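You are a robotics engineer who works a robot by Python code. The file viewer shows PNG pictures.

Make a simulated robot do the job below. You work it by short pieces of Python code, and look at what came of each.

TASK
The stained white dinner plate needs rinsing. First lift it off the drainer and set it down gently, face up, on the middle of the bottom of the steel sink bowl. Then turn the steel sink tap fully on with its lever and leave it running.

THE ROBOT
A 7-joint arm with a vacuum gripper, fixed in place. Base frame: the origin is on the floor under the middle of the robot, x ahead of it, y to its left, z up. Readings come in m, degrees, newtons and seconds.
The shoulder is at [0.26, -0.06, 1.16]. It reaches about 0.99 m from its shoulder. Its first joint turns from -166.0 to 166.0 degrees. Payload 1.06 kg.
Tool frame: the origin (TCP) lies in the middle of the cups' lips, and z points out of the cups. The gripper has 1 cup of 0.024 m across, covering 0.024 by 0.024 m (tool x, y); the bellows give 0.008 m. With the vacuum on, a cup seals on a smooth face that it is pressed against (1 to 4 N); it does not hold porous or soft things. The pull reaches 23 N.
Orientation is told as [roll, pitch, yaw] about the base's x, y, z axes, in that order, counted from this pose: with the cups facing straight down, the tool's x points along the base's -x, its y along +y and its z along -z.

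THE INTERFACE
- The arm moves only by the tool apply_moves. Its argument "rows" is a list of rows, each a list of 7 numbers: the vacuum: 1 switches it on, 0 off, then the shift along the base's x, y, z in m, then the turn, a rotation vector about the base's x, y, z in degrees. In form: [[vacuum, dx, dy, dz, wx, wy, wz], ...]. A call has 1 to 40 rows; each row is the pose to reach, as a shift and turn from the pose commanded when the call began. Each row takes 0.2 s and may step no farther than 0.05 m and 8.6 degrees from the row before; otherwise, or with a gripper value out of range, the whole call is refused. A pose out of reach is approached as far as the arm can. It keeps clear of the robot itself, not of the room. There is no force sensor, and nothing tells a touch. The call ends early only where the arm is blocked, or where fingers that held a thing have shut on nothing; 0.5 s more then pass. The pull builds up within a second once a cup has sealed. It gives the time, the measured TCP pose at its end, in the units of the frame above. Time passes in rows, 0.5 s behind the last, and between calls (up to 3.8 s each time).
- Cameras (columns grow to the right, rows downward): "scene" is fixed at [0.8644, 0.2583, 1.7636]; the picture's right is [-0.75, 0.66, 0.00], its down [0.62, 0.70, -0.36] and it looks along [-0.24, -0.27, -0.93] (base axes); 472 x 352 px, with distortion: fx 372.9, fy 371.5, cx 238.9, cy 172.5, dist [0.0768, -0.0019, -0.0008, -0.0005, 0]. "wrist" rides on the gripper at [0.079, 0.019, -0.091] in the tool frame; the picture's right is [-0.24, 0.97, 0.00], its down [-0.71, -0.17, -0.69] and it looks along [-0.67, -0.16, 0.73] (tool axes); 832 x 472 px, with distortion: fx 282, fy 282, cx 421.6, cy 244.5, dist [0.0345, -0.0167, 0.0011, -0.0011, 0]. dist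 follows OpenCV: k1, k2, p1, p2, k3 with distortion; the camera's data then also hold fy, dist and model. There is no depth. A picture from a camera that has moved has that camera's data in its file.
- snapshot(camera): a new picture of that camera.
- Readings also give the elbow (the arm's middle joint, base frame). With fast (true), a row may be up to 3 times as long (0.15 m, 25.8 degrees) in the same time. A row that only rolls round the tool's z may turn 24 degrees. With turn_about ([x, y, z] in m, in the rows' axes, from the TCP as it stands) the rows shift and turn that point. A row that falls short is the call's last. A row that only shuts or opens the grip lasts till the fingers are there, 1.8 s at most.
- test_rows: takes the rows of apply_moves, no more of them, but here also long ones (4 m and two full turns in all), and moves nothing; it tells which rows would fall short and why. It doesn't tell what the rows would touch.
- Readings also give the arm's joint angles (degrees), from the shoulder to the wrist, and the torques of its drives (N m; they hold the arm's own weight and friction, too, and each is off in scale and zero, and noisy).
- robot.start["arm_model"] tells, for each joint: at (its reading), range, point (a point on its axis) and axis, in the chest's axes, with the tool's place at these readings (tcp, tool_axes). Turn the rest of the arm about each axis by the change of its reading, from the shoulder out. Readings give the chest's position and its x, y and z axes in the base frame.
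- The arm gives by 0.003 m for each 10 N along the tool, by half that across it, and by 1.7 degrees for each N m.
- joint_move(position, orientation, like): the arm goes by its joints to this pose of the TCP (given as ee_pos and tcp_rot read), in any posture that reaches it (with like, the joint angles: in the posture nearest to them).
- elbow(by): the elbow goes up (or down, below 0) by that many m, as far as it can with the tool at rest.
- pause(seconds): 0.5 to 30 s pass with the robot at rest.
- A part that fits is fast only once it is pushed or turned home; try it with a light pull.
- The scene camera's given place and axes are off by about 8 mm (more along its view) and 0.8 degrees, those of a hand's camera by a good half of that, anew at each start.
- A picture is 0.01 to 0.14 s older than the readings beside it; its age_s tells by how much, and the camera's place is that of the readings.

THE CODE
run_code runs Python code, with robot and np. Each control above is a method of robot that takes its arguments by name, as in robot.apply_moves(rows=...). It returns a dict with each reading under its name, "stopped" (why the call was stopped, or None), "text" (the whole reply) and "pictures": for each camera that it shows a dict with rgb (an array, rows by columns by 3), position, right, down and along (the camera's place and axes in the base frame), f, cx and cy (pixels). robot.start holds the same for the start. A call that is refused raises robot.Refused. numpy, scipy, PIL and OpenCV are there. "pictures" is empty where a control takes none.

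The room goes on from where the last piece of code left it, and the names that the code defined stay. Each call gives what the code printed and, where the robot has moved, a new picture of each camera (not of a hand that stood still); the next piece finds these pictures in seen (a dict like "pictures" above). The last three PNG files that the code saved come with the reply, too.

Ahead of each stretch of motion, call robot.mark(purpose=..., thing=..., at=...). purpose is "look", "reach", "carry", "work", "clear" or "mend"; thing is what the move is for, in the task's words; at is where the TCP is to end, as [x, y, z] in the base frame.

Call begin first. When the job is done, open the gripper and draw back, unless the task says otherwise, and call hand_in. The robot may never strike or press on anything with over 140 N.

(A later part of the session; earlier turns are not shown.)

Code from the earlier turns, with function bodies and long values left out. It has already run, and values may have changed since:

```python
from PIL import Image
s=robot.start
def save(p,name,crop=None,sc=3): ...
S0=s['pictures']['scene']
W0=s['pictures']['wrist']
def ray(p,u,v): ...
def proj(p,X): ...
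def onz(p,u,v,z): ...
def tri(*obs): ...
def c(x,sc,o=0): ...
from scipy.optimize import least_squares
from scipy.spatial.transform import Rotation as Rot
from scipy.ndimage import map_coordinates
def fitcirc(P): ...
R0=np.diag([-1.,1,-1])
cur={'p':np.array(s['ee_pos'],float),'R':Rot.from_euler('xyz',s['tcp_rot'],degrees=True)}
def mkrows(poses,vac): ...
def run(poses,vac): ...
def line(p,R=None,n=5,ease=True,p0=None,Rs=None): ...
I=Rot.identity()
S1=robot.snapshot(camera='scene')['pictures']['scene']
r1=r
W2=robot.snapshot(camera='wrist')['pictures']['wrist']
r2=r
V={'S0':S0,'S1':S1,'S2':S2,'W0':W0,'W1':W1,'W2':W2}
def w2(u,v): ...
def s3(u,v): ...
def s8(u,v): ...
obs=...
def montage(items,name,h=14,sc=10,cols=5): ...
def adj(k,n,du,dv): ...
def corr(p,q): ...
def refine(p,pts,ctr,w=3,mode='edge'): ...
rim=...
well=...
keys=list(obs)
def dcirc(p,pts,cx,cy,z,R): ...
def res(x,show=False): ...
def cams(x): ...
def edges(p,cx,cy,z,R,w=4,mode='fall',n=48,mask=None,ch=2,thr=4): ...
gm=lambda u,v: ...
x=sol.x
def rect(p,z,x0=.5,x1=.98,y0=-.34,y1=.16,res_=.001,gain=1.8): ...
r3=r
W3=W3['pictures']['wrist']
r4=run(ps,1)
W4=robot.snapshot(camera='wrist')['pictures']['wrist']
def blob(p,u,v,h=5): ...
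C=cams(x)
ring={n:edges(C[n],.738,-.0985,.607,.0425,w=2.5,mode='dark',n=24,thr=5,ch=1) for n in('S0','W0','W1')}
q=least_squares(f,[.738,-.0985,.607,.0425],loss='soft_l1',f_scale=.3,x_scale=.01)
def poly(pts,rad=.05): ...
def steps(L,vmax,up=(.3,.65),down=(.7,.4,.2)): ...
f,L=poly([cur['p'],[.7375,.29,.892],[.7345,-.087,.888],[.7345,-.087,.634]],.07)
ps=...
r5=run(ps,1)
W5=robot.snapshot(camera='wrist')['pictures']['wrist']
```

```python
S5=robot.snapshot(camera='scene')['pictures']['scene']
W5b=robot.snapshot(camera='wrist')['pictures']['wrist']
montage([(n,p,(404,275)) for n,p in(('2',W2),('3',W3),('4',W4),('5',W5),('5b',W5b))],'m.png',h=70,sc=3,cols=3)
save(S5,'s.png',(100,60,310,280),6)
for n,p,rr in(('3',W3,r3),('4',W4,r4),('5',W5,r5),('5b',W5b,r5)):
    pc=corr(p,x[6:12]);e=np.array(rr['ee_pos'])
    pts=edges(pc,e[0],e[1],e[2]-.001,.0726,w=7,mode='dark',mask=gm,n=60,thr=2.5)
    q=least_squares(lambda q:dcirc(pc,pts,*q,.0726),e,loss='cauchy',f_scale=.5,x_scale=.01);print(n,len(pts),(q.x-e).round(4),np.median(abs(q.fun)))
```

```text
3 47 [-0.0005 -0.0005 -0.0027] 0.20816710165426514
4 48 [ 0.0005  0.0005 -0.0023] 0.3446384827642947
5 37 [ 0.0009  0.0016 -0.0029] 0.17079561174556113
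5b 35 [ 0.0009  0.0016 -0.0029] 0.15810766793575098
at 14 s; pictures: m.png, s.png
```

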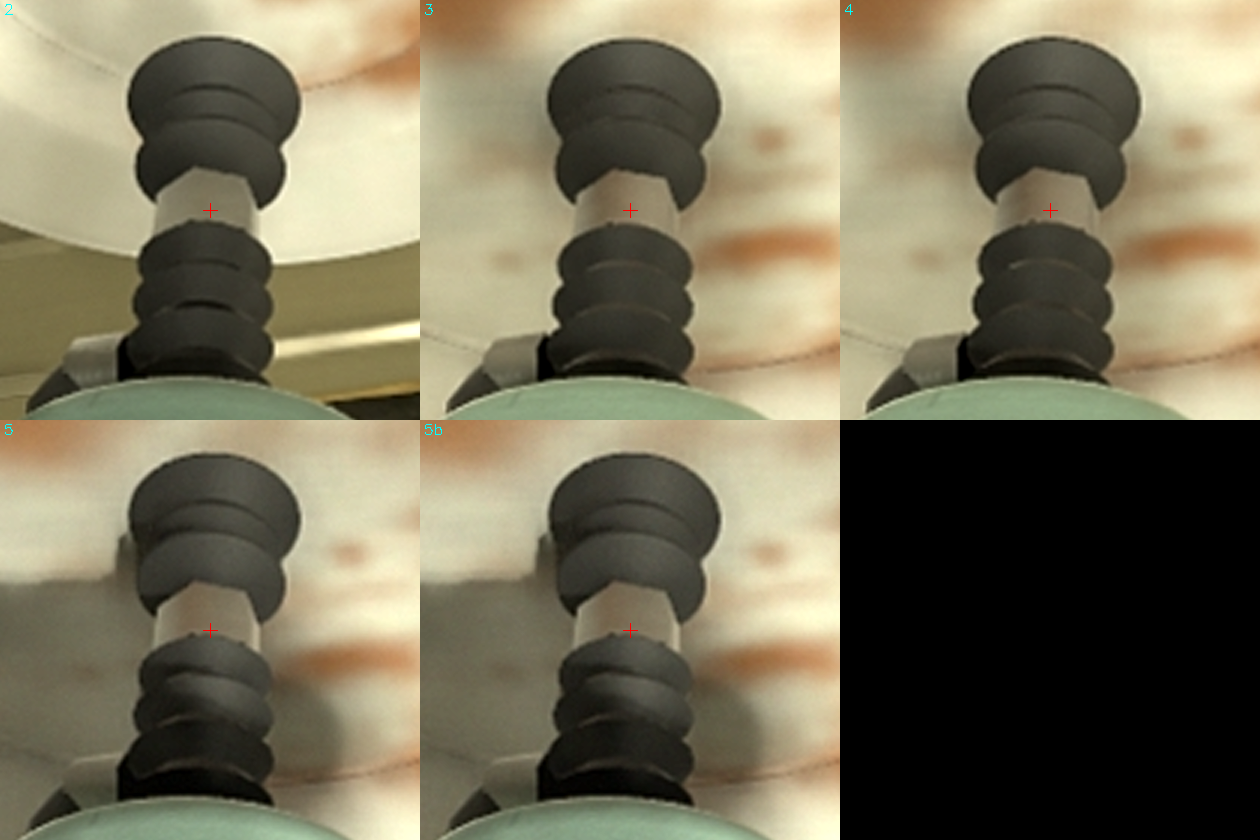

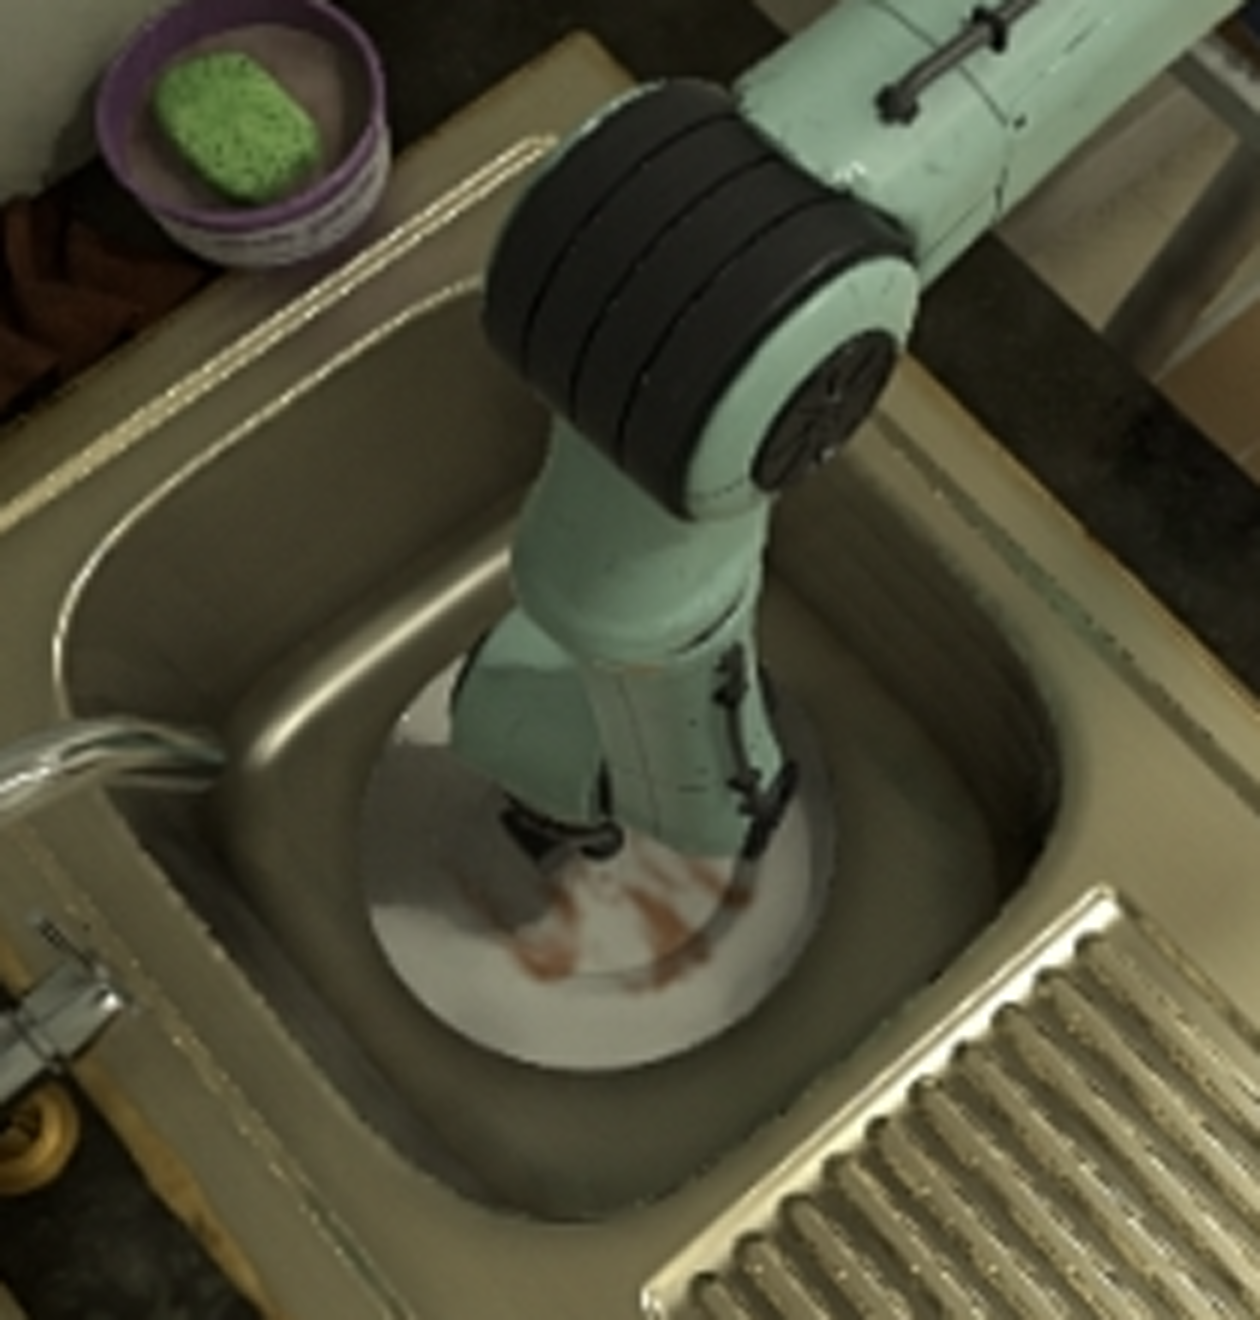

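```python
rim['W1']=[p for p,e in zip(rim['W1'],dcirc(C['W1'],rim['W1'],*x[12:16])) if abs(e)<2]
well['W3']=edges(corr(W3,x[6:12]),.7367,.3389,.8387,.0726,w=4,mode='dark',mask=gm,n=30,thr=2.5)
sol=least_squares(res,x,loss='soft_l1',x_scale=.01);x=sol.x;C=cams(x);print(x[:18].round(4),x[18:].round(4))
def w6(u,v):return (c(u,6,560),c(v,6,245))
def w8(u,v):return (c(u,8,50),c(v,8,360))
def t8(u,v):return (c(u,8,30),c(v,8,160))
print('cap',tri((C['W0'],*w6(350,162)),(C['W2'],*w8(515,430))),tri((C['W0'],*w6(350,162)),(C['W2'],*w8(515,430)),(C['S0'],*t8(705,510))))
print('tip',tri((C['W0'],*w6(411,382)),(C['S0'],*t8(607,420))))
print('spout',tri((C['W0'],*w6(768,372)),(C['S0'],*t8(845,213))))
print('base',tri((C['W0'],*w6(200,160)),(C['W2'],*w8(1130,195)),(C['S0'],*t8(585,712))))
def ony(p,u,v,y):
    o,d=ray(p,u,v);return (o+d*(y-o[1])/d[1]).round(4)
for uv in[(440,580),(170,892),(415,565),(465,595),(630,320),(420,550),(810,410),(680,610)]:print(uv,ony(C['W2'],*w8(*uv),-.086))
Ss=[robot.snapshot(camera='scene')['pictures']['scene']['rgb'].astype(float) for _ in range(6)]
Sm=dict(S5);Sm['rgb']=np.mean(Ss,0).astype(np.uint8)
montage([('S',Sm,(108,228)),('W0',W0,(618,292))],'m.png',h=30,sc=12,cols=2)
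```

```text
[-2.600e-03  2.700e-03  5.800e-03 -4.000e-04 -2.500e-03 -1.600e-03
  6.500e-03 -3.000e-04  2.600e-03  1.650e-02 -4.000e-04  4.400e-03
  7.365e-01  3.389e-01  8.592e-01  1.242e-01  8.389e-01  7.270e-02] [ 0.7331 -0.0963  0.6037  0.976  -0.3522  0.8362  0.8644  0.1357  0.8305
  0.7303  0.2932  0.8393  0.7484  0.3548  0.839   0.7609  0.2536  0.8528
  1.0528  0.0831  0.9875]
cap (array([ 0.9396, -0.0831,  0.8996]), [0.0005, 0.0005]) (array([ 0.9416, -0.0839,  0.8992]), [0.002, 0.0011, 0.0023])
tip (array([ 0.9437, -0.0987,  0.9599]), [0.0001, 0.0001])
spout (array([ 0.8629, -0.0836,  1.013 ]), [0.0027, 0.0027])
base (array([ 1.011 , -0.0814,  0.8369]), [0.0012, 0.001, 0.0005])
(440, 580) [ 0.9453 -0.086   0.9184]
(170, 892) [ 0.9372 -0.086   0.9586]
(415, 565) [ 0.9408 -0.086   0.9177]
(465, 595) [ 0.9498 -0.086   0.9191]
(630, 320) [ 0.9469 -0.086   0.8817]
(420, 550) [ 0.9401 -0.086   0.9159]
(810, 410) [ 0.9819 -0.086   0.8836]
(680, 610) [ 0.9811 -0.086   0.9128]
at 14 s; pictures: m.png
```

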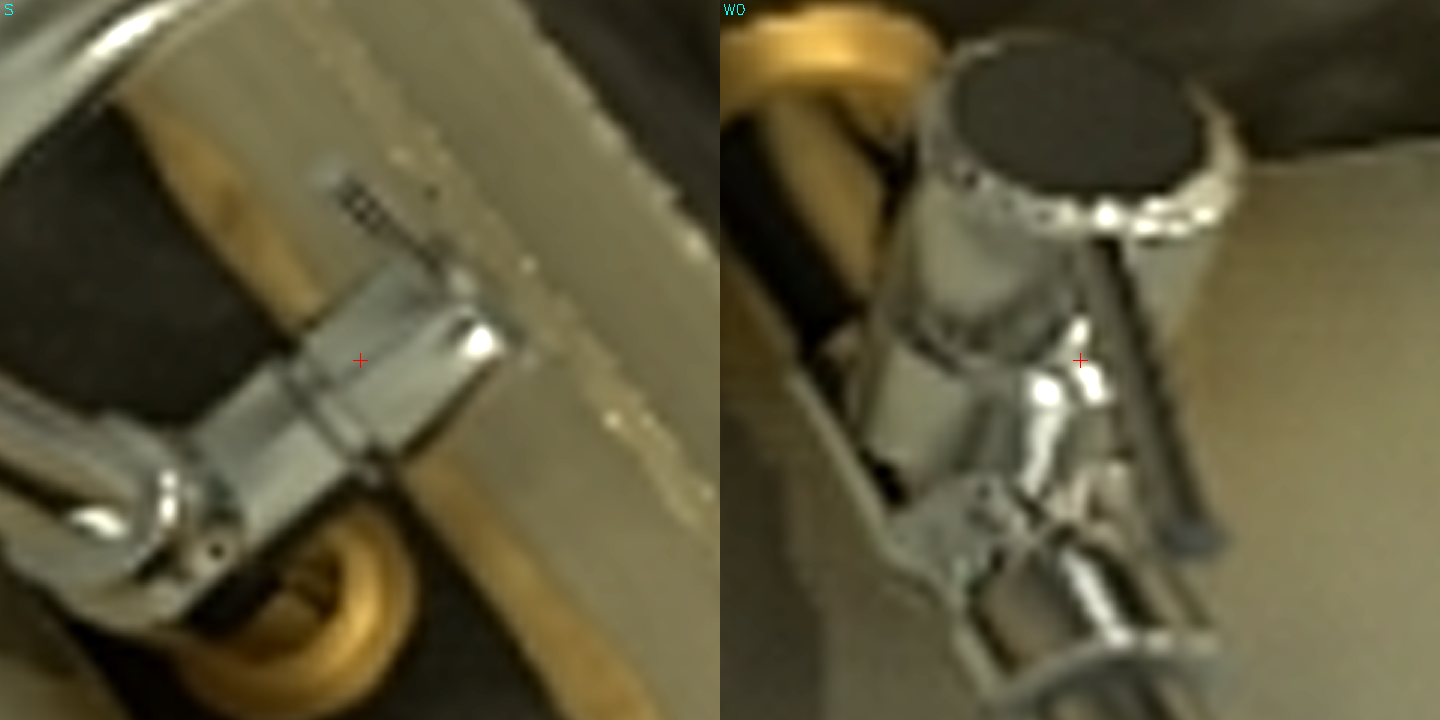

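```python
am=s['arm_model'];CH=np.array([.261,0,1.1594])
AX=np.array(am['axis']);PT=np.array(am['point']);Q0=np.array(am['at']);RG=np.array(am['range'])
def fk(q):
    R=np.eye(3);t=np.zeros(3);P=[];A=[]
    for i in range(7):
        P.append(R@PT[i]+t+CH);A.append(R@AX[i])
        Ri=Rot.from_rotvec(AX[i]/np.linalg.norm(AX[i])*np.radians(q[i]-Q0[i])).as_matrix()
        t=R@(PT[i]-Ri@PT[i])+t;R=R@Ri
    return R@np.array(am['tcp'])+t+CH,R@np.array(am['tool_axes']).T,np.array(P),np.array(A)
def ik(q,p,R,j3=None):
    q=np.array(q,float);Rt=R.as_matrix()@R0
    for it in range(60):
        e,Rm,P,A=fk(q);err=np.r_[p-e,.3*Rot.from_matrix(Rt@Rm.T).as_rotvec()]
        J=np.r_[np.cross(A,e-P).T,.3*A.T]
        if j3 is not None:
            J=np.r_[J,[[0,0,.1,0,0,0,0]]];err=np.r_[err,.1*np.radians(j3-q[2])]
        if np.linalg.norm(err)<1e-4:break
        dq=J.T@np.linalg.solve(J@J.T+1e-4*np.eye(len(err)),err);dq*=min(1,.2/abs(dq).max());q+=np.degrees(dq)
    return q
print(fk(r5['joint angles'])[0],fk(r2['joint angles'])[0])
# gripper profile from silhouettes
pc=C['W2'];e=np.array(r2['ee_pos'])
for uv in[(377,239),(379.5,260),(386,275),(381,297),(378.5,306),(374,322),(345,340),(329,360),(318,400),(303,465),(469,365),(480,460),(294,405),(292,440),(345,335),(360,318)]:
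    o,d=ray(pc,*uv);t=-(o-e)[:2]@d[:2]/(d[:2]@d[:2]);X=o+t*d-e;print(uv,round(np.hypot(*X[:2]),4),round(X[2],4))
for uv in[(600,900),(700,1020),(830,1040),(940,900),(940,720),(860,540)]:print(ony(C['W0'],*w6(*uv),-.083))
save(S0,'t.png',(100,0,170,50),14)
save(S1,'s.png',(165,40,295,160),8)
```

```text
[ 0.73267285 -0.08666688  0.62767879] [0.73118681 0.34092045 0.93222355]
(377, 239) 0.0117 0.0024
(379.5, 260) 0.0094 0.0137
(386, 275) 0.0062 0.0205
(381, 297) 0.007 0.0305
(378.5, 306) 0.0074 0.0342
(374, 322) 0.0081 0.0403
(345, 340) 0.0155 0.0478
(329, 360) 0.0184 0.0543
(318, 400) 0.0186 0.0639
(303, 465) 0.0183 0.0761
(469, 365) 0.0198 0.0546
(480, 460) 0.0196 0.0749
(294, 405) 0.0234 0.066
(292, 440) 0.0217 0.0722
(345, 335) 0.0158 0.0464
(360, 318) 0.0125 0.0398
[ 1.0287 -0.083   1.0422]
[ 1.0166 -0.083   1.07  ]
[ 0.9756 -0.083   1.0857]
[ 0.92   -0.083   1.0811]
[ 0.8904 -0.083   1.0641]
[ 0.8776 -0.083   1.039 ]
at 14 s; pictures: t.png, s.png
```

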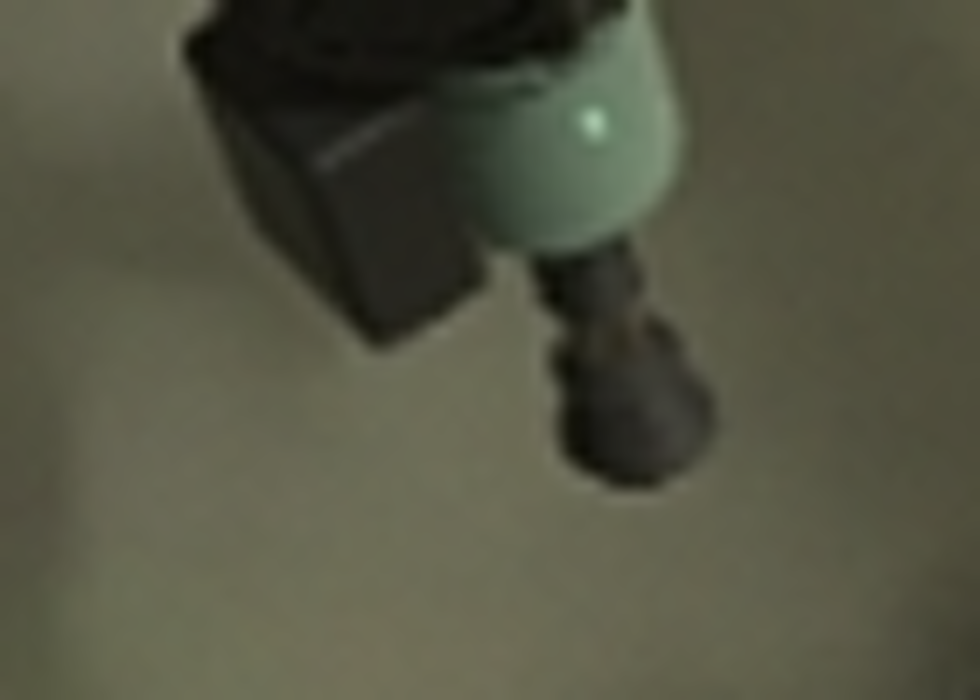

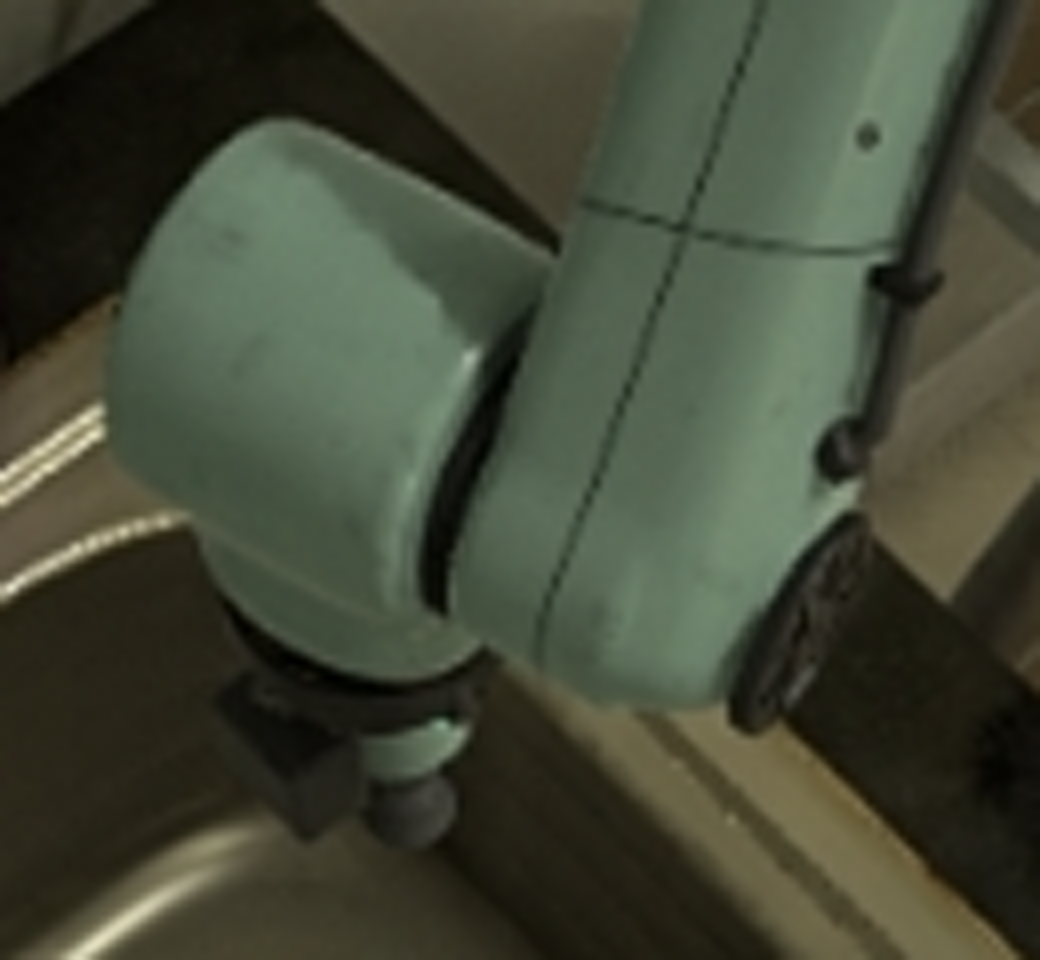

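```python
HUB=np.array([.946,-.083,.899])
def tool(psi,phi,beta,side=1):
    ps,ph,b=np.radians([psi,phi,beta])
    z=np.array([np.sin(ps)*np.cos(ph),side*np.cos(ps)*np.cos(ph),-np.sin(ph)])
    dn=np.array([0,0,-1.]);dn-=z*(dn@z);dn/=np.linalg.norm(dn)
    h=np.cross(z,dn);h*=-np.sign(h[0])
    cam=np.cos(b)*dn+np.sin(b)*h
    xx=Rot.from_rotvec(-z*np.radians(13.5)).apply(cam)
    return Rot.from_matrix(np.c_[xx,np.cross(z,xx),z]@R0)
def seg(a,b,n=20):return np.linspace(a,b,n)
SP=np.r_[seg([1.011,-.083,.84],[1.011,-.083,1.025]),[[.945+.066*np.cos(a),-.083,1.025+.066*np.sin(a)] for a in np.linspace(0,2.75,20)],seg([.884,-.083,1.05],[.863,-.083,1.013])]
ST=seg([.863,-.083,1.013],[.82,-.083,.63],60);ST=np.r_[ST,seg([.863,-.083,1.013],[.863,-.083,.63],60)]
HB=seg([.945,-.083,.899],[1.0,-.083,.899])
def balls(q):
    e,Rm,P,A=fk(q);z=Rm[:,2];B=[]
    for d,r_ in[(.004,.012),(.015,.01),(.03,.008),(.062,.02),(.075,.023),(.09,.023),(.105,.023),(.135,.036),(.16,.044)]:B.append((e-z*d,r_,'tool%.3f'%d))
    for d in(.07,.1):B.append((e-z*d-Rm[:,0]*.03,.02,'box'))
    B.append((e+Rm@[.085,.02,-.098],.028,'cam'))
    for k in(-.025,0,.03):B.append((P[5]+A[5]*k,.05,'wrist'))
    fe=P[5]+A[5]*.068
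    for t in np.linspace(0,1,10):B.append((fe+(P[4]-fe)*t,.052,'fore'))
    B.append((P[3],.09,'elbow'))
    return B
def clear(q):
    B=balls(q);o={}
    for n,S_,r0 in(('spout',SP,.014),('water',ST,.006),('hub',HB,.018)):
        o[n]=min((round(float(np.linalg.norm(S_-c_,axis=1).min()-r_-r0),3),l) for c_,r_,l in B)
    o['wall']=min((round(float(1.05-c_[0]-r_),3),l) for c_,r_,l in B)
    def deck(c_,r_):
        dx=.176-abs(c_[0]-.733);dy=.2-abs(c_[1]+.086)
        ins=min(dx,dy) if max(dx,dy)>.1 else .1-np.hypot(.1-dx,.1-dy)
        return np.hypot(max(ins,0),max(c_[2]-.838,0))-r_
    o['deck']=min((round(float(deck(c_,r_)),3),l) for c_,r_,l in B)
    return o
def contact(th,R,rho=.05,gap=0,sg=1,rl=.0045):
    t=np.radians(th);u=np.array([0,np.sin(t),np.cos(t)]);n=sg*np.array([0,np.cos(t),-np.sin(t)])
    z=(R.as_matrix()@R0)[:,2];w=n-z*(n@z);k=np.linalg.norm(w)
    return HUB+u*rho-n*(rl+gap+.012*k)
for psi in(10,20,30):
  for th,phi in((-14,22),(30,30),(76,40),(90,45)):
    R=tool(psi,phi,25);p=contact(th,R)
    for j3 in(-20,0,20):
        q=ik([10,60,0,60,-70,60,0],p,R,j3);print(psi,th,q.round(),clear(q))
```

```text
10 -14 [   9.   74.  -20.   52.   85.   92. -115.] {'spout': (0.045, 'tool0.004'), 'water': (0.069, 'tool0.004'), 'hub': (0.024, 'tool0.004'), 'wall': (0.04, 'fore'), 'deck': (0.043, 'cam')}
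10 -14 [  17.   72.    0.   53.   68.   83. -114.] {'spout': (0.045, 'tool0.004'), 'water': (0.069, 'tool0.004'), 'hub': (0.024, 'tool0.004'), 'wall': (0.042, 'fore'), 'deck': (0.043, 'cam')}
10 -14 [  26.   73.   20.   55.   50.   75. -109.] {'spout': (0.045, 'tool0.004'), 'water': (0.069, 'tool0.004'), 'hub': (0.024, 'tool0.004'), 'wall': (0.046, 'fore'), 'deck': (0.043, 'cam')}
10 30 [   3.   70.  -20.   58.   81.   84. -115.] {'spout': (0.038, 'box'), 'water': (0.055, 'tool0.062'), 'hub': (0.021, 'tool0.004'), 'wall': (0.037, 'fore'), 'deck': (0.062, 'cam')}
10 30 [  12.   68.    0.   59.   64.   74. -112.] {'spout': (0.038, 'box'), 'water': (0.055, 'tool0.062'), 'hub': (0.021, 'tool0.004'), 'wall': (0.04, 'fore'), 'deck': (0.062, 'cam')}
10 30 [  22.   68.   20.   61.   47.   66. -107.] {'spout': (0.038, 'box'), 'water': (0.055, 'tool0.062'), 'hub': (0.021, 'tool0.004'), 'wall': (0.045, 'fore'), 'deck': (0.062, 'cam')}
10 76 [  -1.   69.  -20.   61.   75.   75. -112.] {'spout': (0.003, 'fore'), 'water': (0.042, 'cam'), 'hub': (0.02, 'tool0.004'), 'wall': (0.035, 'fore'), 'deck': (0.061, 'cam')}
10 76 [   8.   66.    0.   62.   58.   65. -109.] {'spout': (0.007, 'fore'), 'water': (0.042, 'cam'), 'hub': (0.02, 'tool0.004'), 'wall': (0.038, 'fore'), 'deck': (0.061, 'cam')}
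10 76 [  18.   67.   20.   65.   39.   57. -102.] {'spout': (0.003, 'fore'), 'water': (0.042, 'cam'), 'hub': (0.02, 'tool0.004'), 'wall': (0.045, 'fore'), 'deck': (0.061, 'cam')}
10 90 [  -3.   68.  -20.   61.   71.   71. -110.] {'spout': (-0.016, 'fore'), 'water': (0.038, 'cam'), 'hub': (0.018, 'tool0.015'), 'wall': (0.034, 'fore'), 'deck': (0.062, 'cam')}
10 90 [   6.   66.    0.   63.   54.   61. -106.] {'spout': (-0.014, 'fore'), 'water': (0.038, 'cam'), 'hub': (0.018, 'tool0.015'), 'wall': (0.038, 'fore'), 'deck': (0.062, 'cam')}
10 90 [ 16.  66.  20.  66.  34.  53. -98.] {'spout': (-0.018, 'fore'), 'water': (0.038, 'cam'), 'hub': (0.018, 'tool0.015'), 'wall': (0.046, 'fore'), 'deck': (0.062, 'cam')}
20 -14 [   8.   70.  -20.   62.   90.   85. -118.] {'spout': (0.046, 'tool0.004'), 'water': (0.068, 'tool0.004'), 'hub': (0.025, 'tool0.004'), 'wall': (0.068, 'fore'), 'deck': (0.05, 'cam')}
20 -14 [  18.   68.    0.   62.   74.   74. -116.] {'spout': (0.046, 'tool0.004'), 'water': (0.068, 'tool0.004'), 'hub': (0.025, 'tool0.004'), 'wall': (0.069, 'fore'), 'deck': (0.05, 'cam')}
20 -14 [  28.   69.   20.   64.   57.   65. -112.] {'spout': (0.046, 'tool0.004'), 'water': (0.068, 'tool0.004'), 'hub': (0.025, 'tool0.004'), 'wall': (0.072, 'fore'), 'deck': (0.05, 'cam')}
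20 30 [   3.   66.  -20.   66.   86.   76. -116.] {'spout': (0.038, 'box'), 'water': (0.046, 'tool0.062'), 'hub': (0.021, 'tool0.004'), 'wall': (0.063, 'fore'), 'deck': (0.069, 'cam')}
20 30 [  13.   64.    0.   67.   70.   66. -113.] {'spout': (0.038, 'box'), 'water': (0.046, 'tool0.062'), 'hub': (0.021, 'tool0.004'), 'wall': (0.064, 'fore'), 'deck': (0.069, 'cam')}
20 30 [  23.   65.   20.   69.   53.   56. -108.] {'spout': (0.038, 'box'), 'water': (0.046, 'tool0.062'), 'hub': (0.021, 'tool0.004'), 'wall': (0.069, 'fore'), 'deck': (0.069, 'cam')}
20 76 [  -2.   66.  -20.   68.   80.   67. -112.] {'spout': (0.005, 'fore'), 'water': (0.027, 'cam'), 'hub': (0.02, 'tool0.004'), 'wall': (0.056, 'fore'), 'deck': (0.068, 'cam')}
20 76 [   8.   63.    0.   69.   64.   57. -108.] {'spout': (0.007, 'fore'), 'water': (0.027, 'cam'), 'hub': (0.02, 'tool0.004'), 'wall': (0.059, 'fore'), 'deck': (0.068, 'cam')}
20 76 [  19.   64.   20.   71.   45.   47. -101.] {'spout': (0.002, 'fore'), 'water': (0.027, 'cam'), 'hub': (0.02, 'tool0.004'), 'wall': (0.066, 'fore'), 'deck': (0.068, 'cam')}
20 90 [  -4.   66.  -20.   68.   76.   64. -109.] {'spout': (-0.014, 'fore'), 'water': (0.022, 'cam'), 'hub': (0.019, 'tool0.015'), 'wall': (0.053, 'fore'), 'deck': (0.065, 'tool0.004')}
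20 90 [   6.   63.   -0.   69.   59.   53. -104.] {'spout': (-0.015, 'fore'), 'water': (0.022, 'cam'), 'hub': (0.019, 'tool0.015'), 'wall': (0.057, 'fore'), 'deck': (0.065, 'tool0.004')}
20 90 [ 17.  64.  20.  72.  39.  44. -96.] {'spout': (-0.02, 'fore'), 'water': (0.022, 'cam'), 'hub': (0.019, 'tool0.015'), 'wall': (0.065, 'fore'), 'deck': (0.065, 'tool0.004')}
30 -14 [   8.   67.  -20.   70.   97.   78. -120.] {'spout': (0.047, 'tool0.004'), 'water': (0.066, 'tool0.062'), 'hub': (0.025, 'tool0.004'), 'wall': (0.094, 'tool0.004'), 'deck': (0.06, 'cam')}
30 -14 [  18.   65.    0.   70.   82.   67. -120.] {'spout': (0.047, 'tool0.004'), 'water': (0.066, 'tool0.062'), 'hub': (0.025, 'tool0.004'), 'wall': (0.094, 'tool0.004'), 'deck': (0.06, 'cam')}
30 -14 [  29.   66.   20.   71.   66.   56. -117.] {'spout': (0.047, 'tool0.004'), 'water': (0.066, 'tool0.062'), 'hub': (0.025, 'tool0.004'), 'wall': (0.094, 'tool0.004'), 'deck': (0.06, 'cam')}
30 30 [   2.   63.  -20.   74.   92.   69. -117.] {'spout': (0.029, 'box'), 'water': (0.035, 'tool0.075'), 'hub': (0.022, 'tool0.004'), 'wall': (0.088, 'fore'), 'deck': (0.078, 'cam')}
30 30 [  13.   61.    0.   74.   78.   58. -116.] {'spout': (0.029, 'box'), 'water': (0.035, 'tool0.075'), 'hub': (0.022, 'tool0.004'), 'wall': (0.089, 'fore'), 'deck': (0.078, 'cam')}
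30 30 [  24.   62.   20.   75.   62.   47. -111.] {'spout': (0.029, 'box'), 'water': (0.035, 'tool0.075'), 'hub': (0.022, 'tool0.004'), 'wall': (0.091, 'fore'), 'deck': (0.078, 'cam')}
30 76 [  -3.   63.  -20.   74.   86.   60. -111.] {'spout': (0.003, 'tool0.135'), 'water': (0.011, 'cam'), 'hub': (0.02, 'tool0.004'), 'wall': (0.078, 'fore'), 'deck': (0.075, 'tool0.004')}
30 76 [   8.   61.   -0.   75.   71.   49. -108.] {'spout': (0.003, 'tool0.135'), 'water': (0.011, 'cam'), 'hub': (0.02, 'tool0.004'), 'wall': (0.079, 'fore'), 'deck': (0.075, 'tool0.004')}
30 76 [  19.   62.   20.   76.   53.   38. -101.] {'spout': (-0.0, 'fore'), 'water': (0.011, 'cam'), 'hub': (0.02, 'tool0.004'), 'wall': (0.085, 'fore'), 'deck': (0.075, 'tool0.004')}
30 90 [  -5.   63.  -20.   73.   81.   56. -107.] {'spout': (-0.015, 'fore'), 'water': (0.006, 'cam'), 'hub': (0.019, 'tool0.015'), 'wall': (0.073, 'fore'), 'deck': (0.065, 'tool0.004')}
30 90 [   6.   61.   -0.   74.   65.   45. -103.] {'spout': (-0.018, 'fore'), 'water': (0.006, 'cam'), 'hub': (0.019, 'tool0.015'), 'wall': (0.075, 'fore'), 'deck': (0.065, 'tool0.004')}
30 90 [ 17.  61.  20.  77.  46.  35. -95.] {'spout': (-0.023, 'fore'), 'water': (0.006, 'cam'), 'hub': (0.019, 'tool0.015'), 'wall': (0.083, 'fore'), 'deck': (0.065, 'tool0.004')}
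at 14 s; pictures: none, as the robot has not moved
```

```python
print('bottle cap',tri((C['W1'],*w2(435,870)),(C['S0'],*s3(0,355))),'base',onz(C['W1'],*w2(533,655),.835),onz(C['S0'],*s3(112,458),.835))
print('side wall',onz(C['S0'],*s3(588,97),.835),onz(C['S0'],*s3(165,385),.835))
RA=tool(12,26,25);print(RA.as_rotvec(degrees=True),np.degrees(RA.magnitude()))
PA=contact(-14,RA,gap=.02);print(PA)
f,L=poly([[.7345,-.087,.64],[.7345,-.087,.80],[.80,-.135,.925],PA],.08)
ss=steps(L,.034,(.6,),(.8,.5,.25));q=np.array(r5['joint angles'])
plan=[]
for t in ss:
    p=f(t);a=np.clip((t-.07)/(L-.07),0,1);R=Rot.from_rotvec(RA.as_rotvec()*a);q=ik(q,p,R);plan.append((p,R))
    Rm=R.as_matrix();cam=dict(C['W2']);cam['position']=p+Rm@(C['W2']['position']-r2['ee_pos'])
    for k in('right','down','along'):cam[k]=Rm@C['W2'][k]
    cl=clear(q)
    print(p.round(3),round(a,2),q.round(),fk(q)[2][5].round(2),proj(cam,[HUB,[.945,-.099,.96]]).round().ravel(),cl['spout'],cl['deck'],cl['wall'])
```

```text
bottle cap (array([ 0.9862, -0.4017,  1.0179]), [0.0011, 0.0011]) base [ 1.0050805  -0.42271354  0.835     ] [ 0.9963836  -0.40959792  0.835     ]
side wall [ 0.42574392 -0.44921511  0.835     ] [ 0.92348648 -0.44296304  0.835     ]
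[ 47.44561178 -47.86147001  59.13409672] 89.65850647083877
[ 0.946      -0.12660942  0.93965763]
[ 0.734 -0.087  0.66 ] 0.0 [ -4.  76.   0. 104. -18.   0.  22.] [ 0.73 -0.09  0.86] [-2.10000e+01 -2.59700e+03 -3.86790e+04 -4.31156e+05] (0.1, 'fore') (0.064, 'cam') (0.256, 'wrist')
[ 0.734 -0.087  0.693] 0.0 [ -4.  71.   0. 108. -18.   1.  22.] [ 0.73 -0.09  0.89] [   450.    434.  -1530. -19841.] (0.101, 'fore') (0.064, 'cam') (0.256, 'wrist')
[ 0.735 -0.087  0.727] 0.05 [ -2.  66.   2. 112. -19.  -1.  19.] [ 0.73 -0.09  0.92] [ 504.  728.  377. -144.] (0.095, 'wrist') (0.06, 'cam') (0.264, 'wrist')
[ 0.736 -0.088  0.76 ] 0.14 [  4.  61.   6. 117. -23.  -5.  14.] [ 0.72 -0.11  0.96] [478. 619. 469. 737.] (0.095, 'wrist') (0.055, 'cam') (0.271, 'box')
[ 0.742 -0.092  0.793] 0.23 [ 12.  57.  11. 121. -29.  -7.   9.] [ 0.71 -0.13  0.98] [451. 518. 452. 653.] (0.1, 'wrist') (0.062, 'cam') (0.271, 'box')
[ 0.751 -0.099  0.824] 0.32 [ 22.  55.  20. 123. -36.  -6.   6.] [ 0.71 -0.16  1.01] [428. 444. 431. 554.] (0.106, 'tool0.160') (0.077, 'cam') (0.267, 'box')
[ 0.763 -0.108  0.854] 0.41 [ 36.  55.  31. 123. -45.  -2.   3.] [ 0.71 -0.18  1.03] [409. 387. 414. 477.] (0.093, 'box') (0.097, 'cam') (0.259, 'box')
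[ 0.779 -0.118  0.881] 0.5 [ 51.  60.  46. 122. -54.   7.  -1.] [ 0.72 -0.21  1.05] [393. 338. 401. 418.] (0.08, 'box') (0.11, 'cam') (0.247, 'box')
[ 0.801 -0.126  0.905] 0.59 [ 61.  70.  61. 118. -56.  20. -10.] [ 0.74 -0.24  1.06] [378. 296. 389. 371.] (0.066, 'box') (0.103, 'cam') (0.227, 'box')
[ 0.829 -0.131  0.922] 0.68 [ 65.  79.  72. 111. -54.  31. -21.] [ 0.77 -0.26  1.06] [367. 259. 381. 335.] (0.056, 'box') (0.096, 'cam') (0.202, 'box')
[ 0.861 -0.131  0.931] 0.77 [ 65.  88.  79. 103. -52.  40. -32.] [ 0.81 -0.27  1.06] [362. 226. 382. 308.] (0.053, 'box') (0.087, 'cam') (0.172, 'box')
[ 0.895 -0.13   0.934] 0.86 [ 61.  95.  86.  93. -49.  49. -43.] [ 0.85 -0.29  1.05] [368. 195. 395. 288.] (0.06, 'box') (0.075, 'cam') (0.14, 'box')
[ 0.921 -0.128  0.937] 0.93 [ 58.  99.  91.  84. -47.  56. -52.] [ 0.88 -0.29  1.04] [384. 168. 416. 272.] (0.072, 'box') (0.06, 'cam') (0.114, 'box')
[ 0.938 -0.127  0.939] 0.98 [ 54. 102.  95.  77. -46.  61. -58.] [ 0.9  -0.3   1.03] [400. 149. 434. 261.] (0.062, 'tool0.004') (0.05, 'cam') (0.096, 'wrist')
[ 0.946 -0.127  0.94 ] 1.0 [ 53. 102.  97.  74. -45.  63. -60.] [ 0.91 -0.3   1.03] [409. 140. 445. 256.] (0.055, 'tool0.004') (0.046, 'cam') (0.086, 'wrist')
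at 14 s; pictures: none, as the robot has not moved
```

```python
q=np.array(s['joint angles'])
for a,b,rr in(([.6324,-.3215,1.1033],[.675,-.04,1.05],r1),([.675,-.04,1.05],[.733,.34,.93],r2),([.733,.34,.93],[.738,.338,.84],r3),([.738,.338,.84],[.738,.33,.885],r4),([.738,.33,.885],[.7345,-.087,.885],None),([.7345,-.087,.885],[.7345,-.087,.626],r5)):
    for p in seg(a,b,30):q=ik(q,p,I)
    print(q.round(1),rr and rr['joint angles'])
def camat(p,R):
    Rm=R.as_matrix();cam=dict(C['W2']);cam['position']=p+Rm@(C['W2']['position']-r2['ee_pos'])
    for k in('right','down','along'):cam[k]=Rm@C['W2'][k]
    return cam
PB=np.array([.795,-.15,.92])
f,L=poly([[.7345,-.087,.64],[.7345,-.087,.78],PB],.08);q=np.array(r5['joint angles'])
for t in steps(L,.034):
    q=ik(q,f(t),I);cl=clear(q);print(f(t).round(3),q.round(),cl['spout'],cl['deck'])
print(proj(camat(PB,I),[HUB,[.945,-.099,.96]]))
qa=ik([17,72,0,53,68,83,-114],PA,RA,5);print(qa)
for t in np.linspace(0,1,9):
    qq=q+(qa-q)*t;print(fk(qq)[0].round(3),fk(qq)[2][5].round(3),clear(qq))
```

```text
[ -5.7  19.7   7.3 128.1  -4.5  32.4  16.4] [-6.4, 19.3, 7.0, 128.5, -4.2, 32.5, 16.5]
[-40.8  51.4   8.4  90.3 -10.3  39.1  54.1] [-40.9, 51.1, 8.5, 90.4, -10.3, 39.4, 54.3]
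[-41.2  61.    7.2  87.3 -11.7  32.5  54.6] [-41.5, 60.6, 6.9, 87.5, -11.2, 32.6, 54.4]
[-40.3  55.7   7.7  90.1 -11.   35.   53.7] [-40.8, 55.6, 7.2, 90.2, -10.2, 35.1, 53.4]
[  0.9  44.9   6.6 120.2 -17.2  15.8  20.3] None
[ -4.7  80.3  -0.2 100.5 -18.8  -0.8  23.4] [-5.1, 80.1, -0.5, 100.9, -17.7, -1.1, 22.7]
[ 0.734 -0.087  0.65 ] [ -5.  77.  -0. 103. -18.  -0.  22.] (0.099, 'fore') (0.064, 'cam')
[ 0.734 -0.087  0.671] [ -4.  74.   0. 106. -18.   0.  22.] (0.1, 'fore') (0.064, 'cam')
[ 0.734 -0.087  0.704] [ -4.  70.   1. 109. -18.   2.  22.] (0.101, 'fore') (0.064, 'cam')
[ 0.735 -0.088  0.736] [ -3.  65.   1. 112. -18.   3.  21.] (0.081, 'wrist') (0.065, 'cam')
[ 0.739 -0.092  0.768] [ -2.  61.   2. 113. -18.   6.  21.] (0.064, 'wrist') (0.073, 'cam')
[ 0.746 -0.099  0.799] [ -0.  57.   4. 114. -18.   9.  20.] (0.052, 'wrist') (0.092, 'cam')
[ 0.756 -0.109  0.829] [  3.  53.   5. 114. -19.  13.  19.] (0.047, 'wrist') (0.116, 'cam')
[ 0.768 -0.121  0.856] [  6.  51.   8. 113. -19.  18.  18.] (0.045, 'tool0.160') (0.122, 'box')
[ 0.779 -0.134  0.884] [  9.  48.  10. 111. -19.  22.  16.] (0.045, 'box') (0.127, 'tool0.004')
[ 0.788 -0.143  0.903] [ 11.  47.  11. 110. -19.  25.  15.] (0.041, 'box') (0.128, 'tool0.004')
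[ 0.793 -0.148  0.914] [ 12.  46.  12. 109. -19.  27.  14.] (0.042, 'box') (0.129, 'tool0.004')
[ 0.795 -0.15   0.92 ] [ 12.  45.  13. 108. -19.  28.  13.] (0.043, 'box') (0.131, 'tool0.004')
[[542.3610467  348.0145807 ]
 [547.31167956 443.09879434]]
[  20.16040032   71.29756792    4.99596781   53.9772611    60.84742781
   77.87964651 -111.73374719]
[ 0.795 -0.15   0.92 ] [ 0.795 -0.15   1.118] {'spout': (0.043, 'box'), 'water': (0.05, 'box'), 'hub': (0.127, 'box'), 'wall': (0.199, 'wrist'), 'deck': (0.131, 'tool0.004')}
[ 0.802 -0.16   0.91 ] [ 0.814 -0.173  1.107] {'spout': (0.03, 'fore'), 'water': (0.056, 'fore'), 'hub': (0.118, 'box'), 'wall': (0.185, 'wrist'), 'deck': (0.119, 'tool0.004')}
[ 0.811 -0.162  0.901] [ 0.83  -0.196  1.095] {'spout': (0.015, 'fore'), 'water': (0.048, 'fore'), 'hub': (0.109, 'box'), 'wall': (0.158, 'fore'), 'deck': (0.106, 'tool0.004')}
[ 0.824 -0.158  0.895] [ 0.845 -0.217  1.083] {'spout': (0.017, 'fore'), 'water': (0.054, 'fore'), 'hub': (0.099, 'box'), 'wall': (0.132, 'fore'), 'deck': (0.092, 'tool0.004')}
[ 0.842 -0.151  0.893] [ 0.859 -0.236  1.071] {'spout': (0.034, 'fore'), 'water': (0.052, 'tool0.004'), 'hub': (0.088, 'box'), 'wall': (0.109, 'fore'), 'deck': (0.077, 'tool0.004')}
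[ 0.864 -0.141  0.896] [ 0.872 -0.254  1.059] {'spout': (0.058, 'fore'), 'water': (0.043, 'tool0.004'), 'hub': (0.071, 'tool0.004'), 'wall': (0.089, 'fore'), 'deck': (0.064, 'tool0.004')}
[ 0.891 -0.133  0.904] [ 0.885 -0.271  1.047] {'spout': (0.072, 'box'), 'water': (0.042, 'tool0.004'), 'hub': (0.047, 'tool0.004'), 'wall': (0.072, 'fore'), 'deck': (0.06, 'tool0.004')}
[ 0.919 -0.128  0.919] [ 0.897 -0.286  1.036] {'spout': (0.079, 'box'), 'water': (0.055, 'tool0.004'), 'hub': (0.029, 'tool0.004'), 'wall': (0.058, 'fore'), 'deck': (0.066, 'cam')}
[ 0.946 -0.127  0.94 ] [ 0.909 -0.301  1.027] {'spout': (0.055, 'tool0.004'), 'water': (0.077, 'tool0.004'), 'hub': (0.033, 'tool0.004'), 'wall': (0.047, 'fore'), 'deck': (0.046, 'cam')}
at 14 s; pictures: none, as the robot has not moved
```

```python
PB=np.array([.775,-.155,.925])
robot.mark(purpose='clear',thing='stained white dinner plate',at=PB.tolist())
f,L=poly([[.7345,-.087,.63],[.7345,-.087,.78],PB],.08)
ps=[([.7345,-.087,z],I) for z in(.621,.623,.626,.63)]+[(f(t),I) for t in steps(L,.04,(.3,.65),(.7,.35))]
r6=run(ps,0)
W6=robot.snapshot(camera='wrist')['pictures']['wrist'];S6=robot.snapshot(camera='scene')['pictures']['scene']
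save(W6,'t.png',(470,290,650,472),6)
```

```text
t: 18.6
ee_pos: [0.7707, -0.1545, 0.925]
tcp_rot: [-0.3, 0.0, 0.1]
joint angles: [12.9, 42.6, 12.2, 113.4, -19.6, 25.9, 13.8]
joint torques: [-1.08, -24.8, -0.15, -4.62, -0.22, -0.16, 0.28]
elbow: [0.5614, -0.1225, 1.438]
joints allow a turn about the tool's z of: [220.0, -230.0]
chest position: [0.2622, -0.0008, 1.1589]
chest axes: [[1.0, -0.0001, -0.0012], [0.0001, 1.0, 0.0004], [0.0012, -0.0004, 1.0]]
stopped None cmd [ 0.775 -0.155  0.925]
at 19 s; pictures: scene, wrist, t.png
```

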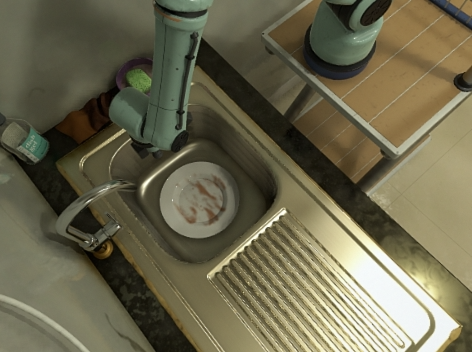

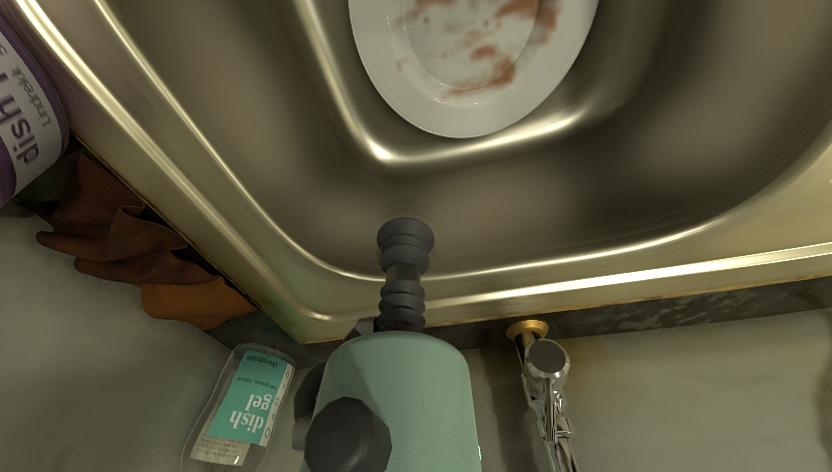

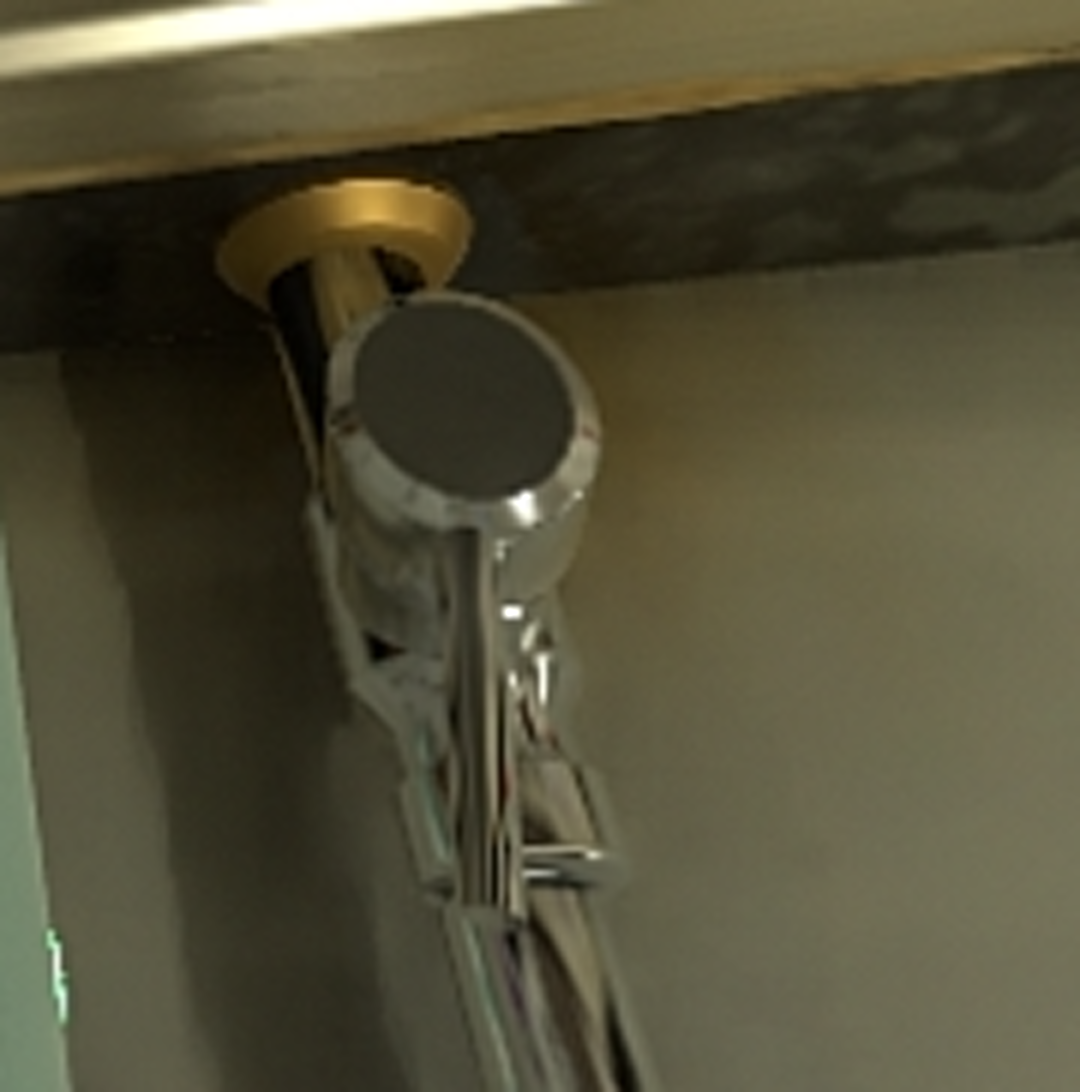

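```python
V['W6']=W6;V['S6']=S6;obs['corner']['W6']=(304,343.5)
def v6(u,v):return (c(u,6,470),c(v,6,290))
obs['cap']={'W0':w6(350,162),'W2':w8(515,430),'W6':v6(463,400)}
keys=keys+['cap'];x=np.r_[x,.94,-.083,.9]
sol=least_squares(res,x,loss='soft_l1',x_scale=.01);x=sol.x;C=cams(x);print(x[:18].round(4),x[18:].round(4),sol.fun[-6:])
print('tip',tri((C['W0'],*w6(411,382)),(C['S0'],*t8(607,420)),(C['W6'],*v6(490,912))))
def onx(p,u,v,X):
    o,d=ray(p,u,v);return (o+d*(X-o[0])/d[0]).round(4)
for uv in[(456,905),(527,912),(440,540),(500,540)]:print(uv,onx(C['W6'],*v6(*uv),.946))
for uv in[(463,400),(329,400),(602,440)]:print(uv,onx(C['W6'],*v6(*uv),.941))
for uv,y in[((415,565),-.088),((465,595),-.088),((145,892),-.097),((192,892),-.097)]:print(uv,ony(C['W2'],*w8(*uv),y))
pts=edges(C['S6'],.733,-.087,.644,.1242,w=3,n=40);q=least_squares(lambda q:dcirc(C['S6'],pts,*q,.644,.1242),[.733,-.087],loss='soft_l1',x_scale=.01);print('plate',q.x,np.median(abs(q.fun)))
```

```text
[-2.400e-03  2.100e-03  5.800e-03 -1.000e-03 -2.700e-03 -2.500e-03
  6.500e-03 -5.000e-04  2.200e-03  1.510e-02  2.000e-04  4.000e-03
  7.363e-01  3.390e-01  8.597e-01  1.242e-01  8.393e-01  7.270e-02] [ 0.7336 -0.0962  0.604   0.9765 -0.3502  0.8378  0.8643  0.136   0.8312
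  0.7301  0.2933  0.8398  0.7482  0.3549  0.8393  0.7607  0.2537  0.8533
  1.0524  0.0834  0.9885  0.9404 -0.0827  0.9014] [ 0.52805621  1.50370769  0.00861108  0.77909323 -0.27103574 -1.79228819]
tip (array([ 0.9438, -0.0982,  0.9602]), [0.0002, 0.0002, 0.0003])
(456, 905) [ 0.946  -0.1013  0.9586]
(527, 912) [ 0.946  -0.0937  0.9597]
(440, 540) [ 0.946  -0.0906  0.9184]
(500, 540) [ 0.946  -0.0832  0.919 ]
(463, 400) [ 0.941  -0.0828  0.9024]
(329, 400) [ 0.941  -0.1003  0.9005]
(602, 440) [ 0.941  -0.0674  0.9095]
(415, 565) [ 0.9422 -0.088   0.918 ]
(465, 595) [ 0.9513 -0.088   0.9194]
(145, 892) [ 0.9412 -0.097   0.9586]
(192, 892) [ 0.9469 -0.097   0.9573]
plate [ 0.73237137 -0.08630022] 0.09918555804837453
at 19 s; pictures: none, as the robot has not moved
```

```python
HUB=np.array([.945,-.0827,.9014]);HB=seg([.945,-.083,.901],[1.0,-.083,.901])
RA=tool(24,22,25);PA=contact(-15,RA,rho=.047,gap=.012,rl=.0037)
q=np.array(r6['joint angles']);qa=ik([17,72,0,53,68,83,-114],PA,RA,8);print(PA,qa)
for t in np.linspace(0,1,9):
    qq=q+(qa-q)*t;print(fk(qq)[0].round(3),clear(qq))
assert min(clear(q+(qa-q)*t)['spout'][0] for t in np.linspace(0,1,20))>.025
robot.mark(purpose='reach',thing='lever of the steel sink tap',at=PA.round(4).tolist())
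r7=robot.joint_move(position=PA.tolist(),orientation=RA.as_euler('xyz',degrees=True).tolist(),like=qa.tolist())
print(r7['text'],RA.as_euler('xyz',degrees=True));cur['p']=PA.copy();cur['R']=RA
W7=robot.snapshot(camera='wrist')['pictures']['wrist'];S7=robot.snapshot(camera='scene')['pictures']['scene']
save(W7,'t.png',(300,60,560,320),4);save(S7,'s.png',(30,130,190,280),6)
```

```text
[ 0.945      -0.11805891  0.94058359] [  22.9862327    67.74209804    8.00043331   64.92768324   69.9146595
   67.70468872 -116.37083272]
[ 0.77  -0.154  0.928] {'spout': (0.062, 'box'), 'water': (0.067, 'box'), 'hub': (0.15, 'box'), 'wall': (0.224, 'wrist'), 'deck': (0.15, 'tool0.004')}
[ 0.775 -0.161  0.915] {'spout': (0.057, 'fore'), 'water': (0.069, 'box'), 'hub': (0.141, 'box'), 'wall': (0.214, 'wrist'), 'deck': (0.137, 'tool0.004')}
[ 0.783 -0.159  0.905] {'spout': (0.039, 'fore'), 'water': (0.062, 'fore'), 'hub': (0.13, 'box'), 'wall': (0.188, 'fore'), 'deck': (0.132, 'tool0.004')}
[ 0.795 -0.151  0.897] {'spout': (0.032, 'fore'), 'water': (0.059, 'fore'), 'hub': (0.117, 'box'), 'wall': (0.163, 'fore'), 'deck': (0.117, 'tool0.004')}
[ 0.815 -0.139  0.893] {'spout': (0.04, 'fore'), 'water': (0.05, 'tool0.004'), 'hub': (0.102, 'box'), 'wall': (0.141, 'fore'), 'deck': (0.099, 'tool0.004')}
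[ 0.841 -0.127  0.895] {'spout': (0.058, 'box'), 'water': (0.03, 'tool0.004'), 'hub': (0.084, 'tool0.004'), 'wall': (0.122, 'fore'), 'deck': (0.079, 'tool0.004')}
[ 0.873 -0.118  0.904] {'spout': (0.056, 'box'), 'water': (0.021, 'tool0.004'), 'hub': (0.052, 'tool0.004'), 'wall': (0.106, 'fore'), 'deck': (0.066, 'tool0.004')}
[ 0.908 -0.115  0.919] {'spout': (0.062, 'box'), 'water': (0.038, 'tool0.004'), 'hub': (0.025, 'tool0.004'), 'wall': (0.092, 'fore'), 'deck': (0.071, 'tool0.004')}
[ 0.945 -0.118  0.941] {'spout': (0.052, 'tool0.004'), 'water': (0.071, 'tool0.004'), 'hub': (0.026, 'tool0.004'), 'wall': (0.081, 'fore'), 'deck': (0.049, 'cam')}
t: 21.4
ee_pos: [0.9446, -0.1194, 0.9406]
tcp_rot: [26.5, -65.2, 37.5]
joint angles: [23.9, 67.4, 9.9, 65.5, 68.2, 66.8, -116.1]
joint torques: [-0.46, -32.0, 1.43, -6.17, 0.33, 0.11, 0.23]
elbow: [0.626, -0.215, 1.2871]
chest position: [0.2624, -0.0012, 1.1588]
chest axes: [[1.0, 0.0, -0.0013], [0.0, 1.0, 0.0007], [0.0013, -0.0007, 1.0]] [ 26.26417148 -65.30852818  37.49320651]
at 21 s; pictures: scene, wrist, t.png, s.png
```

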